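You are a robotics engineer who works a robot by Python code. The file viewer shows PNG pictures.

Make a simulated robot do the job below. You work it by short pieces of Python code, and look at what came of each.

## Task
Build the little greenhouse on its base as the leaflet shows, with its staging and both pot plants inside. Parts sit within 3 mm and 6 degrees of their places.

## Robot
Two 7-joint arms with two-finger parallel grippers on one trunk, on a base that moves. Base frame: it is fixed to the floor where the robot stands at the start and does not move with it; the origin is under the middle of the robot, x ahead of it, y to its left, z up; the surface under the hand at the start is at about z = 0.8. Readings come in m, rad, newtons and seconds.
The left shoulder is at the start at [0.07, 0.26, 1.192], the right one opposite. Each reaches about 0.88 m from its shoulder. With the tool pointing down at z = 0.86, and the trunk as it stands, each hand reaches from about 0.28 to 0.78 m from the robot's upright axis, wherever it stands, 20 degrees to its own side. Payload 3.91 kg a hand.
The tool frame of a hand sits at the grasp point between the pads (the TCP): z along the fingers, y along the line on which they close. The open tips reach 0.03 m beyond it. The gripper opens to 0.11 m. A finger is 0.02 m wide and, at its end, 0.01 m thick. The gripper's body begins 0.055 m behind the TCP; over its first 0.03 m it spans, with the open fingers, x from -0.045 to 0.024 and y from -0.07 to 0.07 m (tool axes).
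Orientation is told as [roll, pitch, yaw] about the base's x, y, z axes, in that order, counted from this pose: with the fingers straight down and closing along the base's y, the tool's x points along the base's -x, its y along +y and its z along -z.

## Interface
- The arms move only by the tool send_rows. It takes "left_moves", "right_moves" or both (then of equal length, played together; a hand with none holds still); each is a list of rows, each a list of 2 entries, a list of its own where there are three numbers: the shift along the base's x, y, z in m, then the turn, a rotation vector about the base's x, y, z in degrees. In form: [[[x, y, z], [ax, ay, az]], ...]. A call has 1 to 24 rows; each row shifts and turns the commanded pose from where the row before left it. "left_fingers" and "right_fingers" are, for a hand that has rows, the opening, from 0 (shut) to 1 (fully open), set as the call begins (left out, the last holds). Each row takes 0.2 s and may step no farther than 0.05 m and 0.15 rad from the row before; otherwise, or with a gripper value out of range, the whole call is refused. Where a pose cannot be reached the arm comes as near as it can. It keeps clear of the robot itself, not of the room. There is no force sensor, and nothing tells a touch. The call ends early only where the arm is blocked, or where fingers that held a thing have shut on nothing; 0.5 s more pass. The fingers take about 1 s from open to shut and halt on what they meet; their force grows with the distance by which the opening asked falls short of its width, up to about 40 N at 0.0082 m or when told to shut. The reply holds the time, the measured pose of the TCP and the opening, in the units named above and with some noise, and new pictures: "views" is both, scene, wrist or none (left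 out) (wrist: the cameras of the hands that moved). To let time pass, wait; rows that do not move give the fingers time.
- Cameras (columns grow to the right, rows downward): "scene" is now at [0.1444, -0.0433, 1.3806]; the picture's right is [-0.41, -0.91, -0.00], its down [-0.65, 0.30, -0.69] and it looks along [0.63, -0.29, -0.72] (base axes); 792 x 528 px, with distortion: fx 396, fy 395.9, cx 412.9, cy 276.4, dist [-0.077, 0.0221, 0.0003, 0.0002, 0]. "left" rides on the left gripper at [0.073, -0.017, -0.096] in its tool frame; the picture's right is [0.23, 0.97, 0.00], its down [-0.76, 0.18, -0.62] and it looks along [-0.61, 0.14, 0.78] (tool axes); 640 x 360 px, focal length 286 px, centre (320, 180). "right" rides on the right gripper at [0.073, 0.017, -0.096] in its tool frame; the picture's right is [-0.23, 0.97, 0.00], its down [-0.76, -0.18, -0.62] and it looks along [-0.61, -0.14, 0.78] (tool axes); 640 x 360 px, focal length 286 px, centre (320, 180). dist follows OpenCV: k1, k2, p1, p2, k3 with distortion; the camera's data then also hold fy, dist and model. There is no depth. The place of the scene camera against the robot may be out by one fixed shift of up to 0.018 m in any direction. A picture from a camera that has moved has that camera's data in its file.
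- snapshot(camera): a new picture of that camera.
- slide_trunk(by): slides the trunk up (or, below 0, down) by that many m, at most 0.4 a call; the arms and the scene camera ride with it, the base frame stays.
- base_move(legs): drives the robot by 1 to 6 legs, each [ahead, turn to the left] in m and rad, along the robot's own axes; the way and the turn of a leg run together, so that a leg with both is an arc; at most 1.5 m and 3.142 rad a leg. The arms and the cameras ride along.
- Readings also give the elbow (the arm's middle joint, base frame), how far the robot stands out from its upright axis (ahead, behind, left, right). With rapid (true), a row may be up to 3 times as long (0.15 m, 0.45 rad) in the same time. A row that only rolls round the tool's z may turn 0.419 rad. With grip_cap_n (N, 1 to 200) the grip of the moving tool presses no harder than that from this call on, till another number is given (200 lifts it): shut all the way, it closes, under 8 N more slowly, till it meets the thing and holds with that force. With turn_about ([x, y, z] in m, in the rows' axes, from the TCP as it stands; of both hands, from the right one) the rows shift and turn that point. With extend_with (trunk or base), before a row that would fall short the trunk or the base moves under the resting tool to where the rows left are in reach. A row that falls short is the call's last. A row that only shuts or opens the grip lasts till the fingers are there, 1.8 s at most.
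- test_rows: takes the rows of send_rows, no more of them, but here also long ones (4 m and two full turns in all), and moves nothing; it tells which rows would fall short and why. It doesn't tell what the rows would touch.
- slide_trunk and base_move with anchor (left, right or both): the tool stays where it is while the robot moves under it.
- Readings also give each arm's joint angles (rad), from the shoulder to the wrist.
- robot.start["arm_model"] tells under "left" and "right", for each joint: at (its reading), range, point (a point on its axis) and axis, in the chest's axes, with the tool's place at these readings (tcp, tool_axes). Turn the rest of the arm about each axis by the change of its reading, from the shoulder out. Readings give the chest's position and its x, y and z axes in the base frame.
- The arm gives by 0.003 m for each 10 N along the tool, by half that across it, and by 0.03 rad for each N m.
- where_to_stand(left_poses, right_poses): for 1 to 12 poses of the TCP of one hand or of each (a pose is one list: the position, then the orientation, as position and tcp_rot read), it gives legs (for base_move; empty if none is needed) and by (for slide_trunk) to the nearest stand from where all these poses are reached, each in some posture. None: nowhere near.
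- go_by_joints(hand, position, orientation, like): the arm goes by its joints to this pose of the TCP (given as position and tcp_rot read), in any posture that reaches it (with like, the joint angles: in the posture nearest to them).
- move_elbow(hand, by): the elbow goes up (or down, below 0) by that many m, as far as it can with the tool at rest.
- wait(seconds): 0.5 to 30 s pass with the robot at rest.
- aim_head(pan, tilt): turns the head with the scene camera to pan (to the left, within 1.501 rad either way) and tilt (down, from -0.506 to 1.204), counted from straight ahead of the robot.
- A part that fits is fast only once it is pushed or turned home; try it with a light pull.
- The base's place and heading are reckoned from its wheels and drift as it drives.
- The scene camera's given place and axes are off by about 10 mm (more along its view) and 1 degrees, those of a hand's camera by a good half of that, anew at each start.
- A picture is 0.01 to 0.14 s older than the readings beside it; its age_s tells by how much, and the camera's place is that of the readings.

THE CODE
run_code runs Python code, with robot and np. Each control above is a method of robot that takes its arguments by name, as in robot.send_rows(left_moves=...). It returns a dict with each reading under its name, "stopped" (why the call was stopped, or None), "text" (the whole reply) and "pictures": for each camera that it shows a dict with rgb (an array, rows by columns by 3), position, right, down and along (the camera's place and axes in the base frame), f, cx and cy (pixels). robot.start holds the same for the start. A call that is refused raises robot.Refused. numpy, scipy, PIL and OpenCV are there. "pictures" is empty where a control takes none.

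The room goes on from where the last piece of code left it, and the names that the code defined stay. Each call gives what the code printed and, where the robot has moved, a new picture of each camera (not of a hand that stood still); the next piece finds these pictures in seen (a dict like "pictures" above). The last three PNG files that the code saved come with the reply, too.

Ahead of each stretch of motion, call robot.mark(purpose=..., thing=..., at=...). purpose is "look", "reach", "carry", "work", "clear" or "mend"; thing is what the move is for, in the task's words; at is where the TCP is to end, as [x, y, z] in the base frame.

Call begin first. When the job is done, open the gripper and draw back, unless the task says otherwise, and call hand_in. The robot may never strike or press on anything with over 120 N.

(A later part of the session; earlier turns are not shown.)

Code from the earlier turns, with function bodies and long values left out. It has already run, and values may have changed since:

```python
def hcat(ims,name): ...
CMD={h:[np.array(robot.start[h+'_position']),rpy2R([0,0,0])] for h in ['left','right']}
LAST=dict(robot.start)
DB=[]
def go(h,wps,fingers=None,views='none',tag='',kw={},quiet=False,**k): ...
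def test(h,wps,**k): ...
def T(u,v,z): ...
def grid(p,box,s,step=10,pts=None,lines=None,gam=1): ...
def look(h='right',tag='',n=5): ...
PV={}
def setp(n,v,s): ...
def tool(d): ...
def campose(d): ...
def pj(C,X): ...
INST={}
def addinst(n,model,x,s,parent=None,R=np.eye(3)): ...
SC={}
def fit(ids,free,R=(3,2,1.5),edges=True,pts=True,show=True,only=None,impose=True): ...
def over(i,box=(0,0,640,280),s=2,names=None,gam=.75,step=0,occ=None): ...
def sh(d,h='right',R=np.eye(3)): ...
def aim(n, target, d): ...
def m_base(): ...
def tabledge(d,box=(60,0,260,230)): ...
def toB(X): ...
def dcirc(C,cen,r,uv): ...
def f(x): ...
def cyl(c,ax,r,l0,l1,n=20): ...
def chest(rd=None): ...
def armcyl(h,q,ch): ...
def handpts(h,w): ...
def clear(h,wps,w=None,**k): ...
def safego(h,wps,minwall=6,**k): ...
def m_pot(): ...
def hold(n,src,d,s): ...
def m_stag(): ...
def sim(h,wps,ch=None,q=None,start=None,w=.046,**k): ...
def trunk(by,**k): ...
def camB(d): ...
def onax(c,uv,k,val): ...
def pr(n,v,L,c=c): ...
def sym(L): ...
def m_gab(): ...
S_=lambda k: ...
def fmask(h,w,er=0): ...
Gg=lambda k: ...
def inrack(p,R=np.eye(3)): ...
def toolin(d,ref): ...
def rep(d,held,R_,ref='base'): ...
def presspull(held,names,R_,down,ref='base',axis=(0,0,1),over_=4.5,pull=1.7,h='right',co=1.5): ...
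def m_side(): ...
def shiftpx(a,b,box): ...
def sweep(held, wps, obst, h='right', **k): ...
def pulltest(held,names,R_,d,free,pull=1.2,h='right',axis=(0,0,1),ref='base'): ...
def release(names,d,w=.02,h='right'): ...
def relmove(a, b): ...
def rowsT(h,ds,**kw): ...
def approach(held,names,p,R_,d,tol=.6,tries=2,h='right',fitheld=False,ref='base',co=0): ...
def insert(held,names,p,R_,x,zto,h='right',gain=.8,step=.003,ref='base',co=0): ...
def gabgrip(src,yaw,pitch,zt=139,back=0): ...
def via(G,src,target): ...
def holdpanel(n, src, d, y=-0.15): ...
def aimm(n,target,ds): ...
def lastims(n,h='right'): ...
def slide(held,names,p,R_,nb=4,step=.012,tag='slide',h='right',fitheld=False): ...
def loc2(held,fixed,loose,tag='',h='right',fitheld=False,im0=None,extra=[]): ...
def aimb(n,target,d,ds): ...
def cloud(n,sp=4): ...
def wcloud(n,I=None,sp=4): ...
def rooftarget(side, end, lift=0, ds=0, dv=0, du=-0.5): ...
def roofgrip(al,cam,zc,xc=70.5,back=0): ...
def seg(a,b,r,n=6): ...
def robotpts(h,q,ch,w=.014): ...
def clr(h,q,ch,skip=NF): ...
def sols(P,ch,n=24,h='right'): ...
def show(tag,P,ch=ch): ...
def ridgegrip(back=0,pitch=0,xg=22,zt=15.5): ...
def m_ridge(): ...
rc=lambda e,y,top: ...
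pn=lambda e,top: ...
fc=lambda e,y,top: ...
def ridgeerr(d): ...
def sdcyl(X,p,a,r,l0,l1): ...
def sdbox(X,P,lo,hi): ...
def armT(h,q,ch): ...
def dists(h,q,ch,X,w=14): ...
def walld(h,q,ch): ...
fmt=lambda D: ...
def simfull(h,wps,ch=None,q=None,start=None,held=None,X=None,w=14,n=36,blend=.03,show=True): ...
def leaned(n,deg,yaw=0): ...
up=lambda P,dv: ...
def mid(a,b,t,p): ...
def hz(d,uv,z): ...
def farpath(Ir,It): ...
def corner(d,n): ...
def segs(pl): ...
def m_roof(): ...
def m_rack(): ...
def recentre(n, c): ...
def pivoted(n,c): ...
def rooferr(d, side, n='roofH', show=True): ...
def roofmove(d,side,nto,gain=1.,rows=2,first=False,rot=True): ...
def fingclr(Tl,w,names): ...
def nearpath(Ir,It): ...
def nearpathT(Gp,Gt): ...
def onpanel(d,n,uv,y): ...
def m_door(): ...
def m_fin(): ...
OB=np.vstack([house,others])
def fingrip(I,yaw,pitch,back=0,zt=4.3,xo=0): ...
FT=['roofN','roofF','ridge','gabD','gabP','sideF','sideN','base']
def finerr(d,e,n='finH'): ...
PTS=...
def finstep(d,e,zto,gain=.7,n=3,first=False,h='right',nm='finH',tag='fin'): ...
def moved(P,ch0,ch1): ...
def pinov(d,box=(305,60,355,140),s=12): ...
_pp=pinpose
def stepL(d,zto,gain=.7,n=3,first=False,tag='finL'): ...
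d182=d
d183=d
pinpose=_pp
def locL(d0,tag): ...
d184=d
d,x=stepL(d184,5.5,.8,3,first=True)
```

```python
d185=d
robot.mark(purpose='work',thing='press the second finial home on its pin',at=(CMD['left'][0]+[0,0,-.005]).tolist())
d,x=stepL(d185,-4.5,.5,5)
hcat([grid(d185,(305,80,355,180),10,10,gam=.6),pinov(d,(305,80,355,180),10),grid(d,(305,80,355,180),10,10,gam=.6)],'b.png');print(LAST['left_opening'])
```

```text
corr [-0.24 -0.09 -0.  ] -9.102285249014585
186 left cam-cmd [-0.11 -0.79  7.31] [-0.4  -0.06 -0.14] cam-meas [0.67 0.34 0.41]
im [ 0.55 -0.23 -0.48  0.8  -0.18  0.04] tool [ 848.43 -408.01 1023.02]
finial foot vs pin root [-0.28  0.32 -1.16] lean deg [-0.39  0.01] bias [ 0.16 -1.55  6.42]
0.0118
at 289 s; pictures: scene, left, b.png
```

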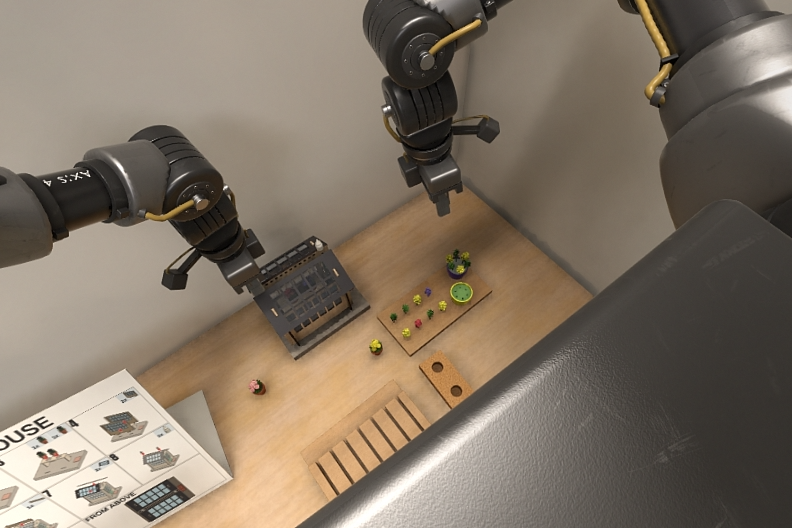

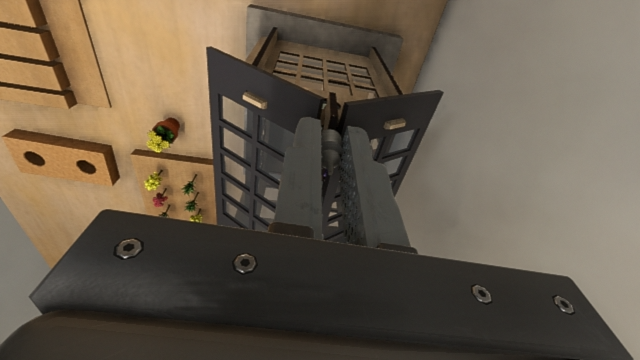

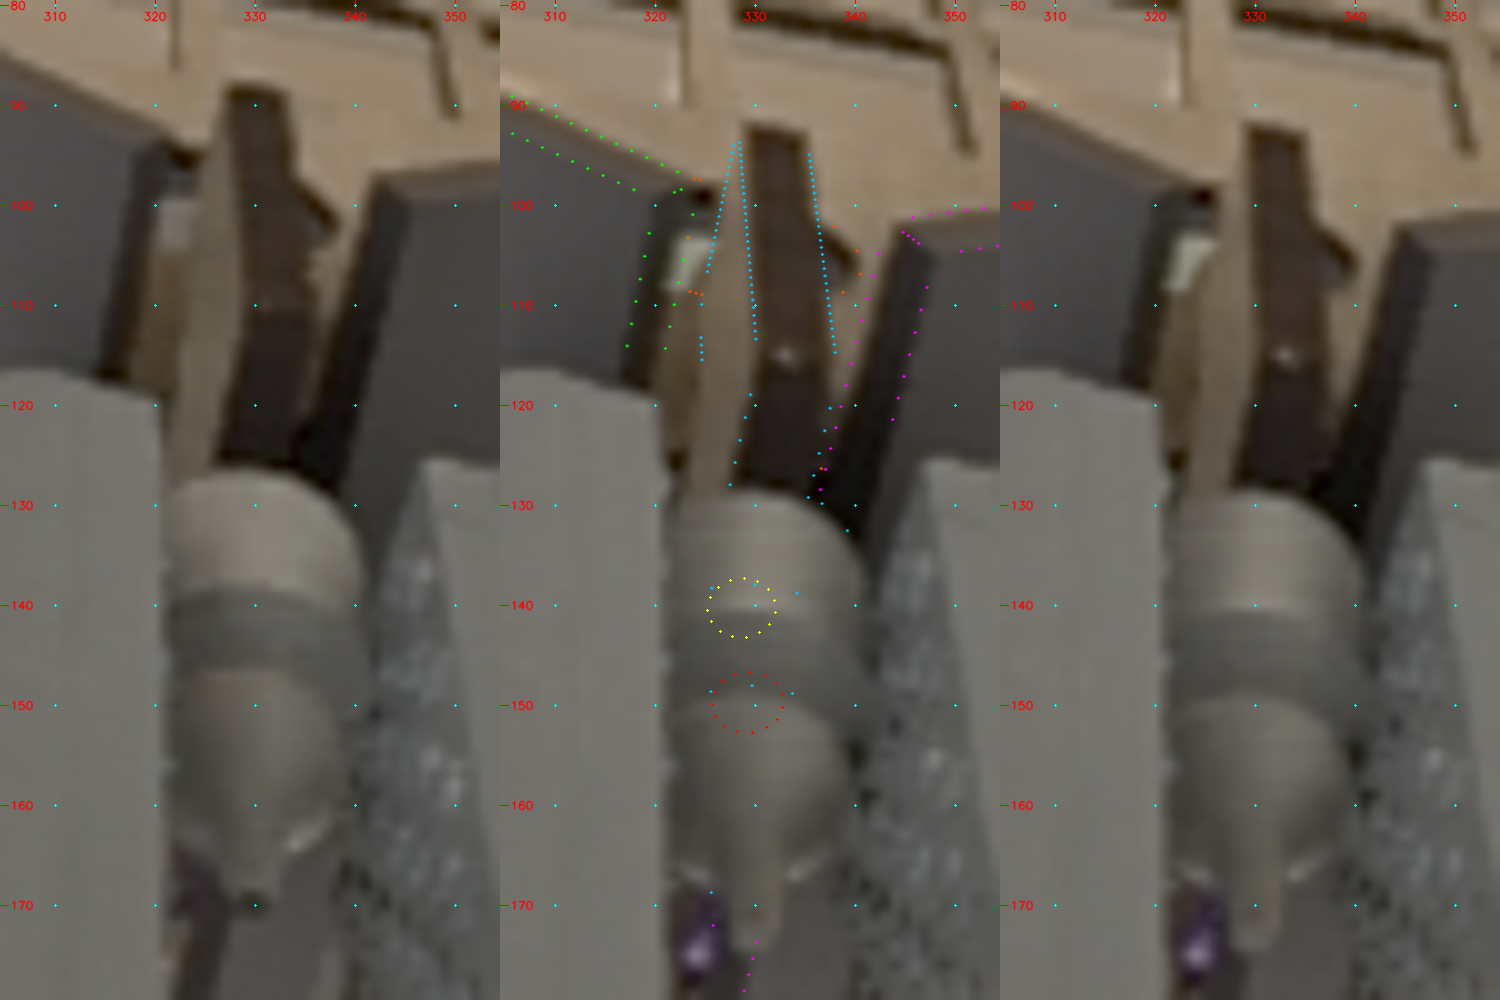

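```python
d186=d
robot.mark(purpose='clear',thing='second finial',at=T(.80,-.33,1.11).tolist())
rowsT('left',[(0,0,1.5),(0,0,1.5),(0,0,0)],left_fingers=0.028/0.11)
d=look('left','finL released',5);i=d['id']
addinst('finP','fin',[-65.55,0,30.2,0,0,0],[.4,.4,1.5,1,1,.01],'ridge')
SC[i]=FT+['finP'];setp('im%d'%i,PV['im186'].copy(),[1.2,1.2,1.2,.15,.15,.15])
fit([i],[],R=(3.5,3,2.5,2,1.5,1.5),only=FT);fit([i],['finP'],R=(2,1.5,1.5))
hcat([over(i,(295,80,365,190),9,gam=.6),grid(d,(295,80,365,190),9,10,gam=.6)],'b.png');print(LAST['left_opening'])
```

```text
left pos [ 0.677  -0.651   1.0217] rpy [  -0.2    0.  -112.4] open 0.0278 err mm [-1.9  0.1  2.1] deg [ 0.09  0.21 -0.21] t 289.6
187 left cam-cmd [-1.49  0.41  5.93] [ 0.    0.16 -0.23] cam-meas [0.4  0.34 3.83]
im187 [ 1.23 -0.69  0.47  0.74 -0.19  0.1 ] +- [0.06 0.09 0.13 0.03 0.03 0.03]
{(187, 'roofN'): (119, 0.21), (187, 'roofF'): (75, 0.11), (187, 'ridge'): (48, 0.19), (187, 'gabD'): (1, 0.33), (187, 'gabP'): (75, 0.32), (187, 'sideF'): (27, 0.26), (187, 'sideN'): (26, 0.61), (187, 'base'): (74, 0.12)}
finP [-65.73  -0.16  30.68  -0.32   0.63  -0.  ] +- [0.31 0.15 0.58 0.59 0.72 0.01]
im187 [ 1.23 -0.71  0.45  0.74 -0.19  0.1 ] +- [0.06 0.08 0.13 0.03 0.03 0.03]
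{(187, 'roofN'): (118, 0.21), (187, 'roofF'): (75, 0.11), (187, 'ridge'): (48, 0.19), (187, 'gabD'): (1, 0.34), (187, 'gabP'): (74, 0.33), (187, 'sideF'): (27, 0.27), (187, 'sideN'): (26, 0.61), (187, 'base'): (74, 0.11), (187, 'finP'): (36, 0.28)}
0.0278
at 290 s; pictures: scene, left, b.png
```

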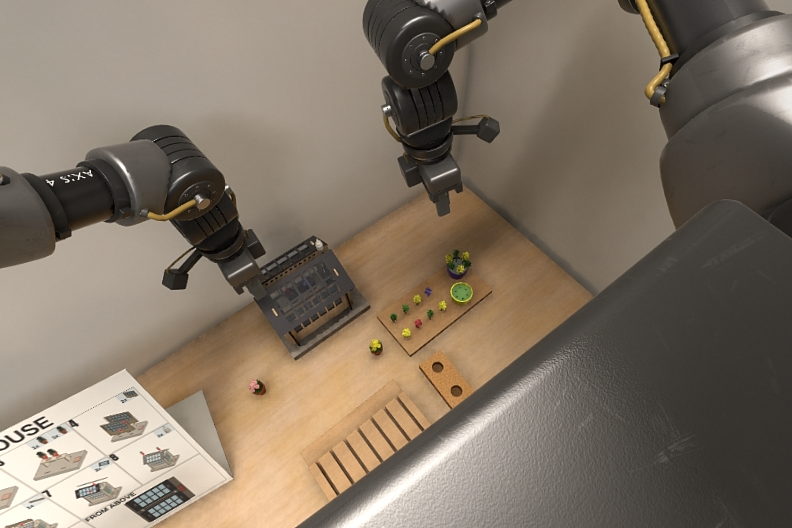

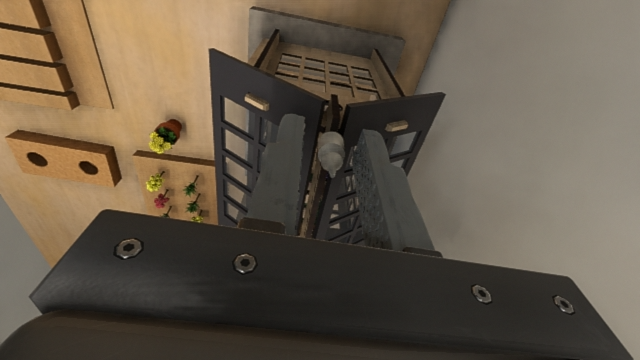

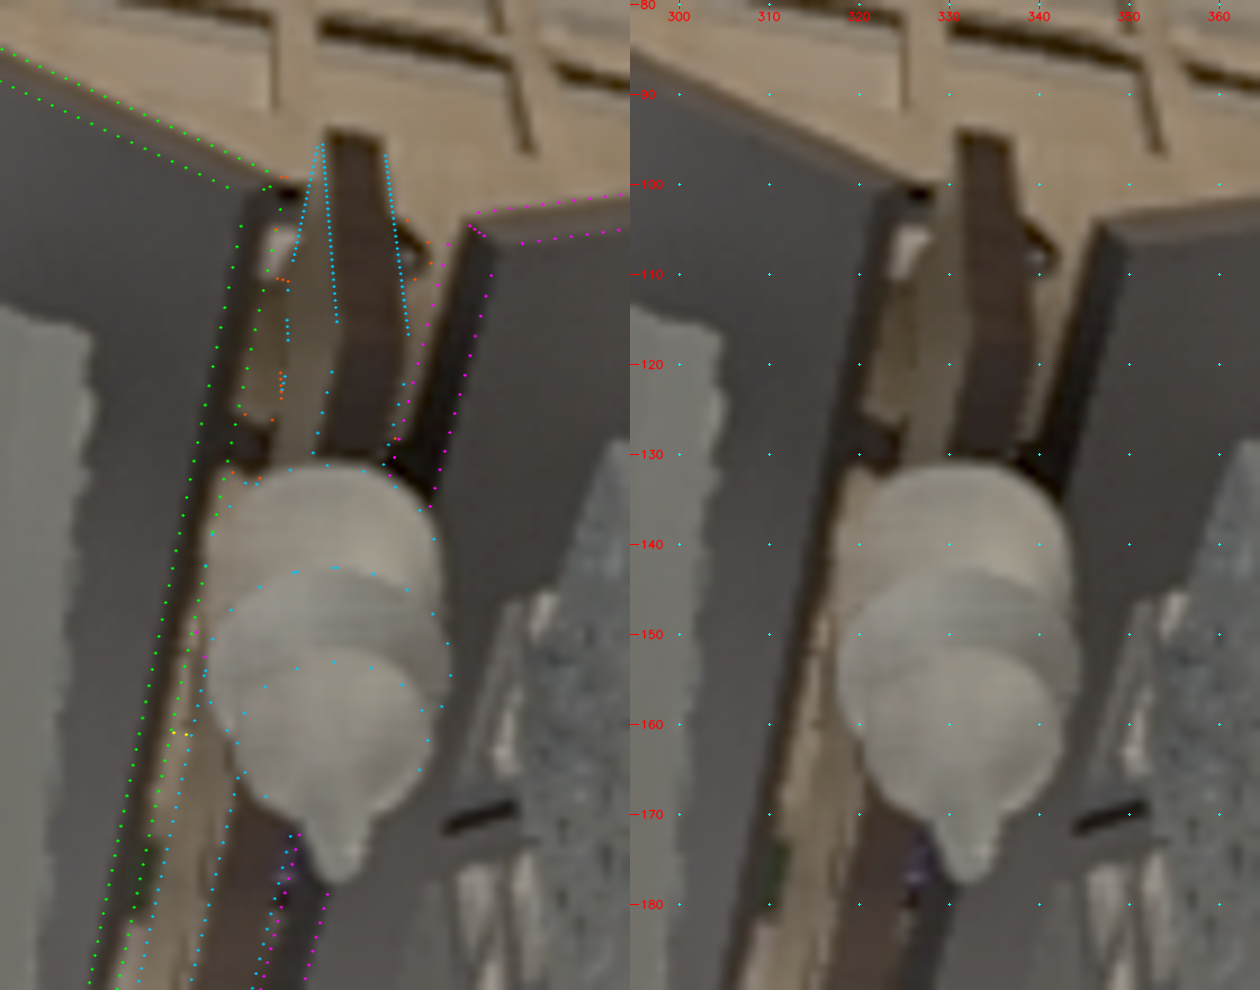

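```python
wps=[sh([0,0,55],'left'),sh([-135,10,85],'left')]
q_,A=simfull('left',wps,w=28,blend=.015)
r=test('left',wps,blend=.015,step=.03)
if 'every row' in r['text']:
    robot.mark(purpose='clear',thing='finished greenhouse',at=wps[-1][0].tolist())
    go('left',wps,blend=.015,step=.03)
    dL=look('left','final',6);dS=look('scene','final',6);dR=look('right','final',6)
    hcat([grid(dS,(220,210,400,370),7,0,gam=.7)],'a.png');hcat([grid(dL,(340,0,640,270),4,0,gam=.7)],'b.png');hcat([grid(dR,(260,150,380,260),8,0,gam=.7)],'c.png')
```

```text
fing 9@0 body 73@0 cam 134@0 j7 128@0 j6 171@0 j5 201@0 fore 265@0 wall 57@19 right 551@2 leaf 130@0 table 187@0 marg 23@0 ik -0@36 q2 -17@0 [ 1.73 -0.06 -1.98  1.84 -1.13  0.05  1.89]
8 every row is in reach
left pos [ 0.5516 -0.6017  1.1082] rpy [   0.2    0.  -112.2] open 0.0278 err mm [-2.2 -2.3  3.6] deg [-0.07 -0.16 -0.04] t 291.5
188 left cam-cmd [-1.3  -1.37  5.32] [-0.11 -0.09 -0.12] cam-meas [0.86 0.93 1.72]
190 right cam-cmd [-1.32  0.37  3.96] [-0.08 -0.26 -0.05] cam-meas [ 0.58 -0.71 -1.65]
at 292 s; pictures: scene, left, a.png, b.png, c.png
```

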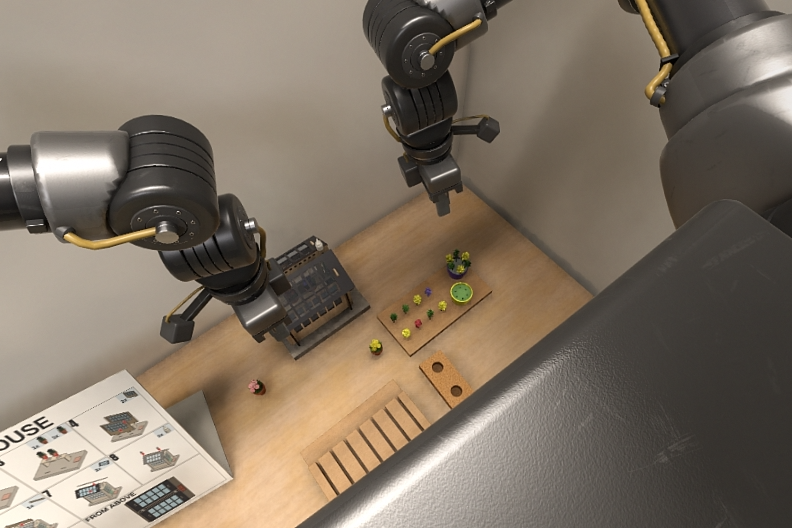

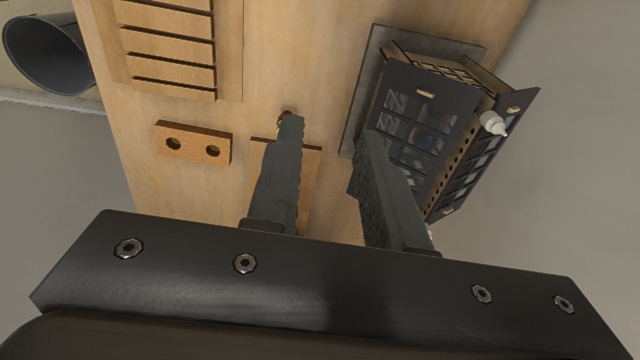

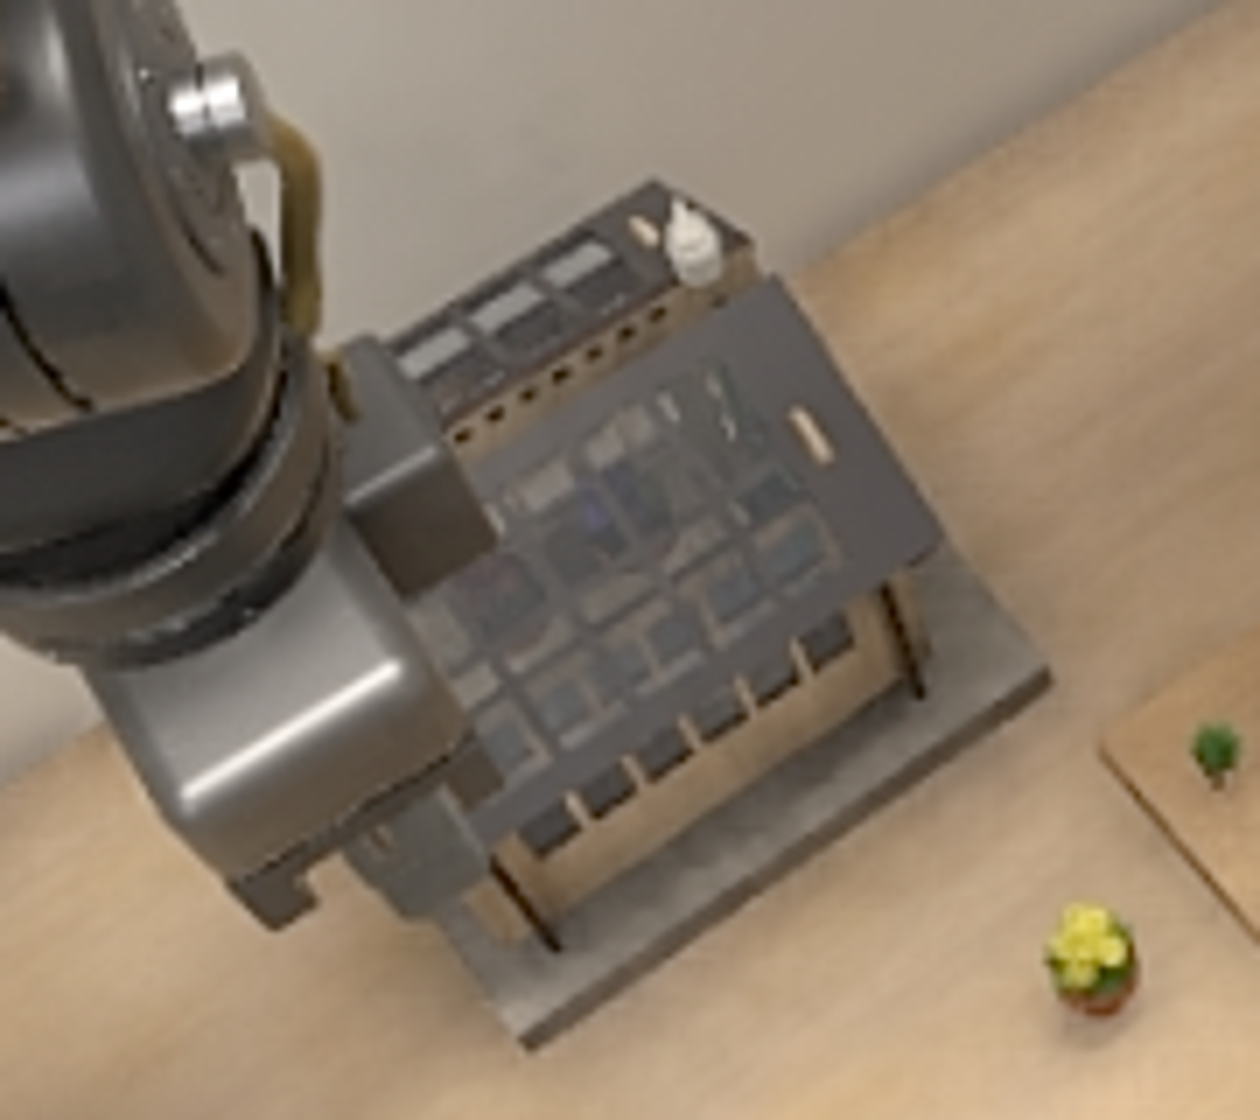

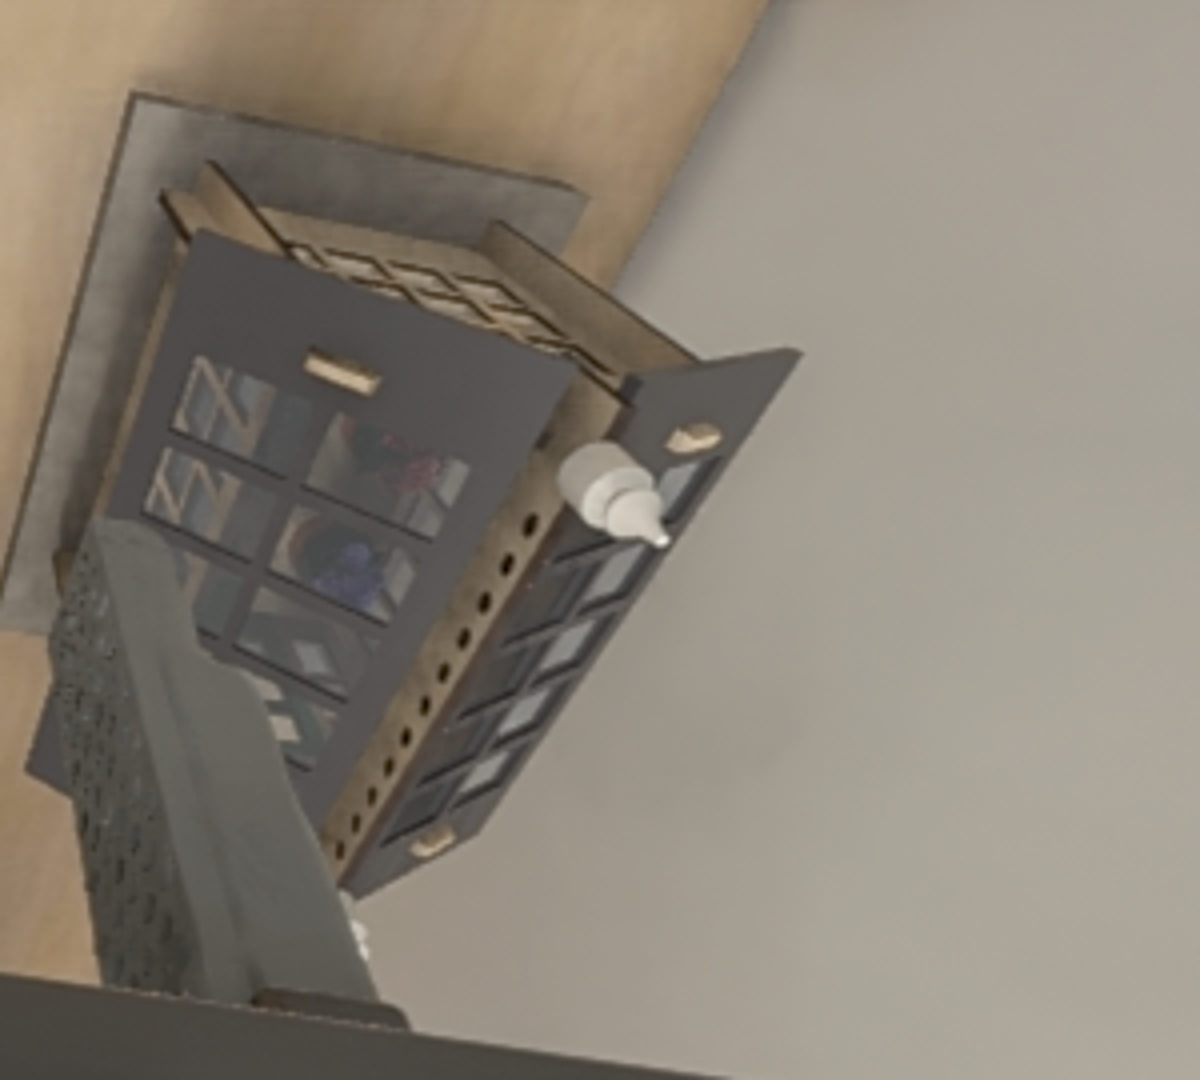

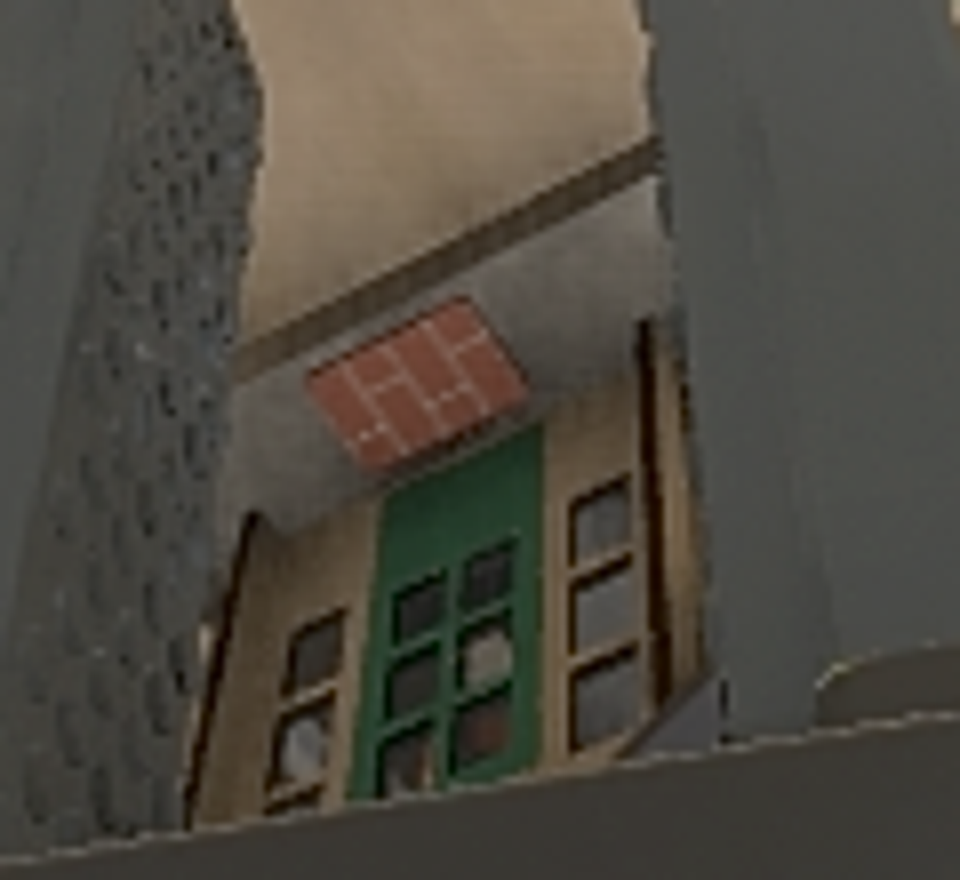

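```python
i=dL['id'];SC[i]=FT+['finP','finD'];setp('im%d'%i,PV['im187'].copy(),[1.5,1.5,1.5,.2,.2,.2])
fit([i],[],R=(3.5,3,2.5,2,1.5,1.5),only=FT)
PTS.append((i,'finP',[0,0,27.28],(340+662/4-.5,541/4-.5),.4))
fit([187,i],['finP'],R=(2,1.5,1.5))
print({n:(INST[n][1],PV[n].round(2).tolist()) for n in INST if INST[n][1] in('base','ridge','stag','staging') or 'pot' in n.lower()})
pots=[n for n in INST if 'pot' in n.lower() and INST[n][1] not in('tool',None)]
print(pots)
hcat([over(i,(340,10,560,240),5,names=SC[i]+pots,occ=[],gam=.6)],'a.png')
hcat([grid(DB[4],(0,0,640,280),3,0,gam=1)],'b.png')
print({h:{k:round(v) for k,v in dists(h,np.array(LAST[h+'_joint angles']),chest(),OB,28).items()} for h in CMD})
```

```text
im188 [ 1.43 -0.37 -0.83  0.68 -0.18  0.04] +- [0.25 0.22 0.18 0.04 0.05 0.04]
{(188, 'roofN'): (69, 0.31), (188, 'roofF'): (52, 0.11), (188, 'ridge'): (52, 0.32), (188, 'gabP'): (45, 0.2), (188, 'sideF'): (20, 0.22), (188, 'sideN'): (30, 0.11), (188, 'base'): (113, 0.12)}
finP [-65.9   -0.23  30.94  -0.5    0.43   0.  ] +- [0.15 0.12 0.23 0.48 0.48 0.01]
im187 [ 1.23 -0.7   0.44  0.74 -0.18  0.1 ] +- [0.06 0.08 0.13 0.03 0.03 0.03]
im188 [ 1.45 -0.49 -0.82  0.71 -0.18  0.04] +- [0.25 0.2  0.17 0.04 0.05 0.04]
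{(187, 'roofN'): (119, 0.21), (187, 'roofF'): (75, 0.11), (187, 'ridge'): (48, 0.19), (187, 'gabD'): (1, 0.34), (187, 'gabP'): (74, 0.33), (187, 'sideF'): (27, 0.27), (187, 'sideN'): (26, 0.62), (187, 'base'): (74, 0.11), (187, 'finP'): (36, 0.28), (188, 'roofN'): (69, 0.29), (188, 'roofF'): (52, 0.12), (188, 'ridge'): (52, 0.33), (188, 'gabP'): (45, 0.23), (188, 'sideF'): (20, 0.23), (188, 'sideN'): (30, 0.11), (188, 'base'): (113, 0.13), (188, 'finP'): (36, 0.13)}
{'stag': ('base', [20.04, -0.02, 41.99, -0.0, -0.03, -0.07]), 'purple': ('base', [19.85, -22.52, 24.21, 0.01, -0.09, 0.0]), 'red': ('base', [20.11, 21.9, 24.3, -0.6, -0.27, 0.0]), 'sideF': ('base', [47.77, -0.07, 0.07, 0.0, 0.12, -0.16]), 'sideN': ('base', [-48.04, -0.02, -0.04, 0.01, 0.16, -0.15]), 'gabD': ('base', [-0.31, -66.03, 0.42, -0.05, -0.08, 0.02]), 'gabP': ('base', [0.35, 66.02, 0.25, 0.13, -0.28, -0.02]), 'ridge': ('base', [-0.11, -0.12, 142.16, 0.08, -0.08, -0.04]), 'roofF': ('base', [40.88, -0.48, 136.4, 0.1, -0.02, 0.04]), 'roofN': ('base', [-41.58, -0.03, 136.33, 0.13, -0.3, -0.09]), 'finD': ('ridge', [65.18, -0.27, 30.46, -0.16, -0.07, -0.0]), 'finP': ('ridge', [-65.9, -0.23, 30.94, -0.5, 0.43, 0.0])}
[]
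{'left': {'fing': 133, 'body': 180, 'cam': 252, 'j7': 237, 'j6': 286, 'j5': 313, 'fore': 368}, 'right': {'fing': 201, 'body': 228, 'cam': 327, 'j7': 269, 'j6': 299, 'j5': 330, 'fore': 413}}
at 292 s; pictures: a.png, b.png
```

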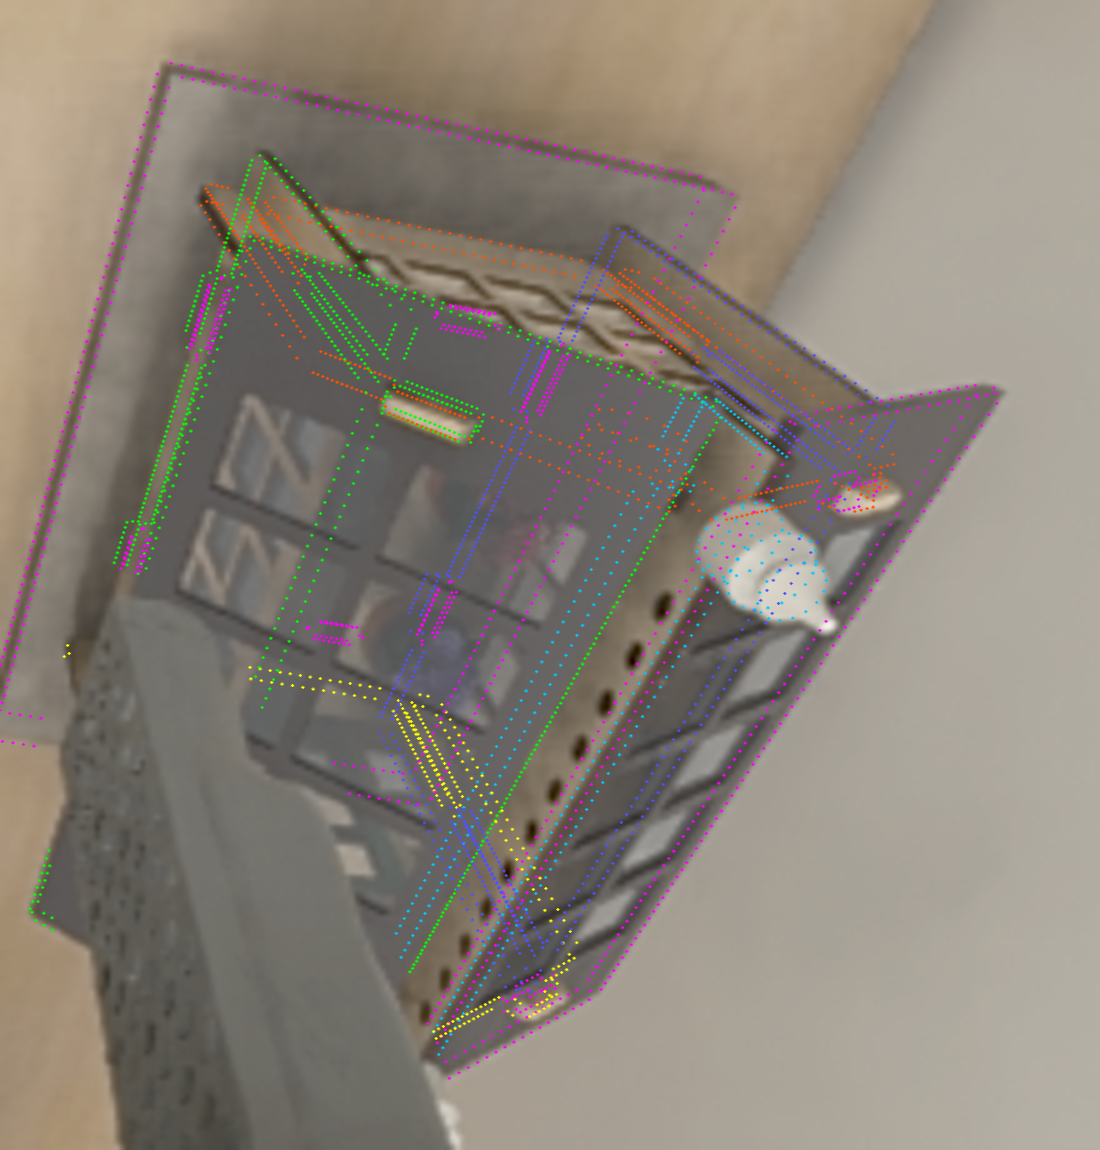

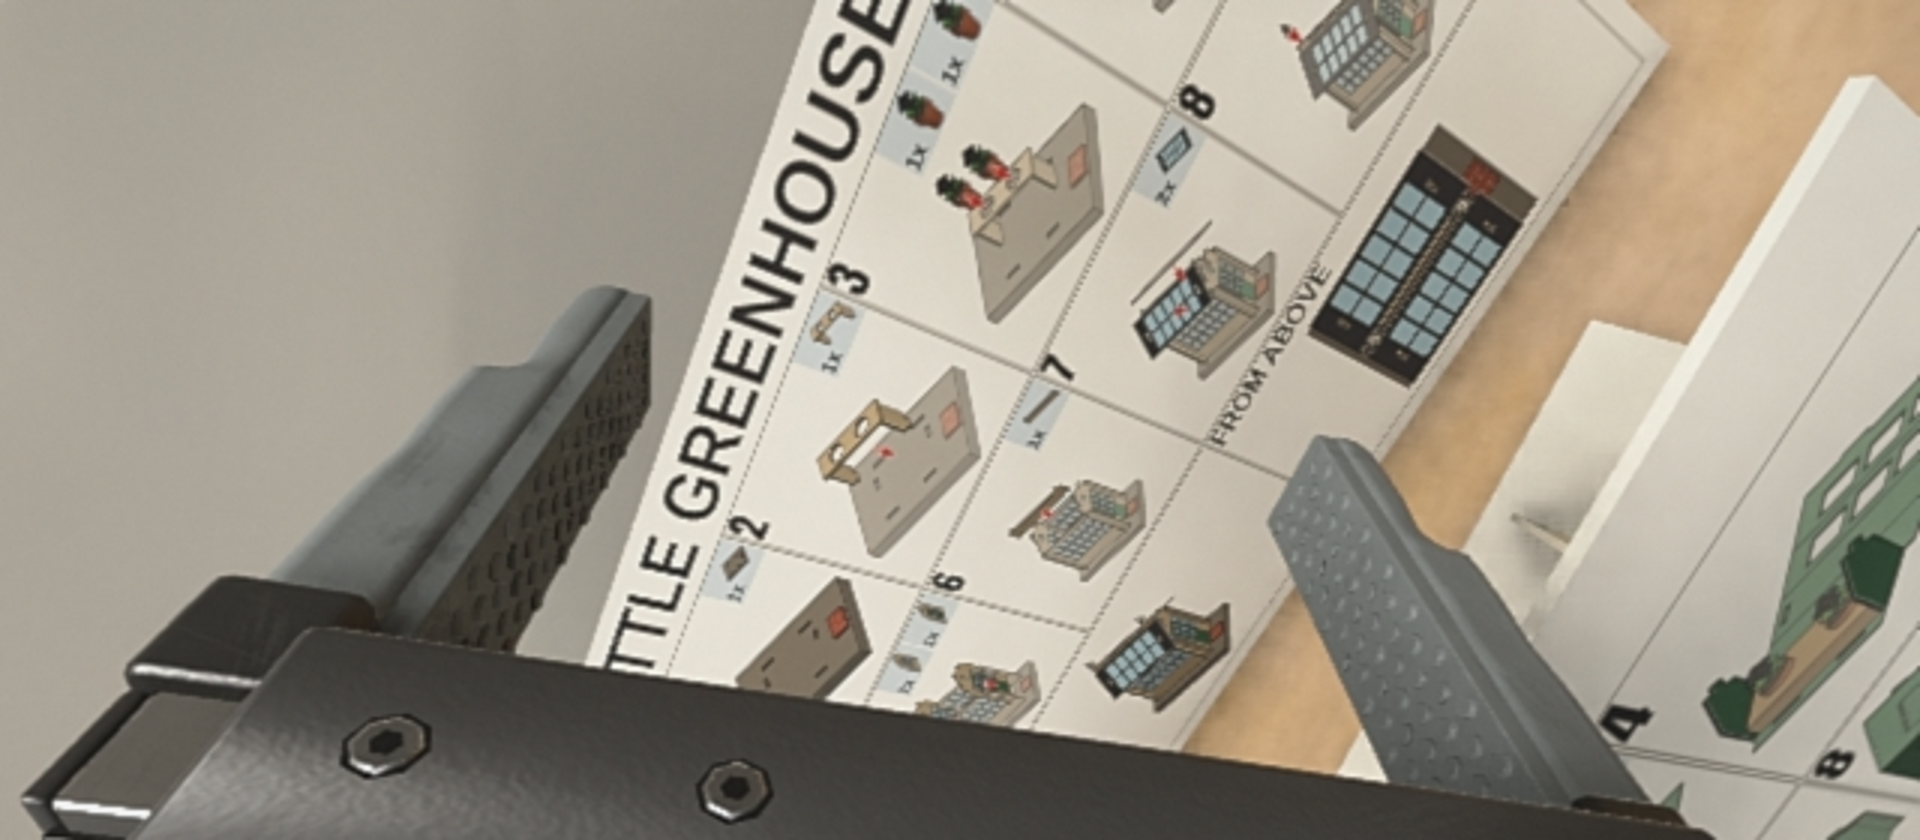

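Request:
hand_in()

```text
Handed in.
```

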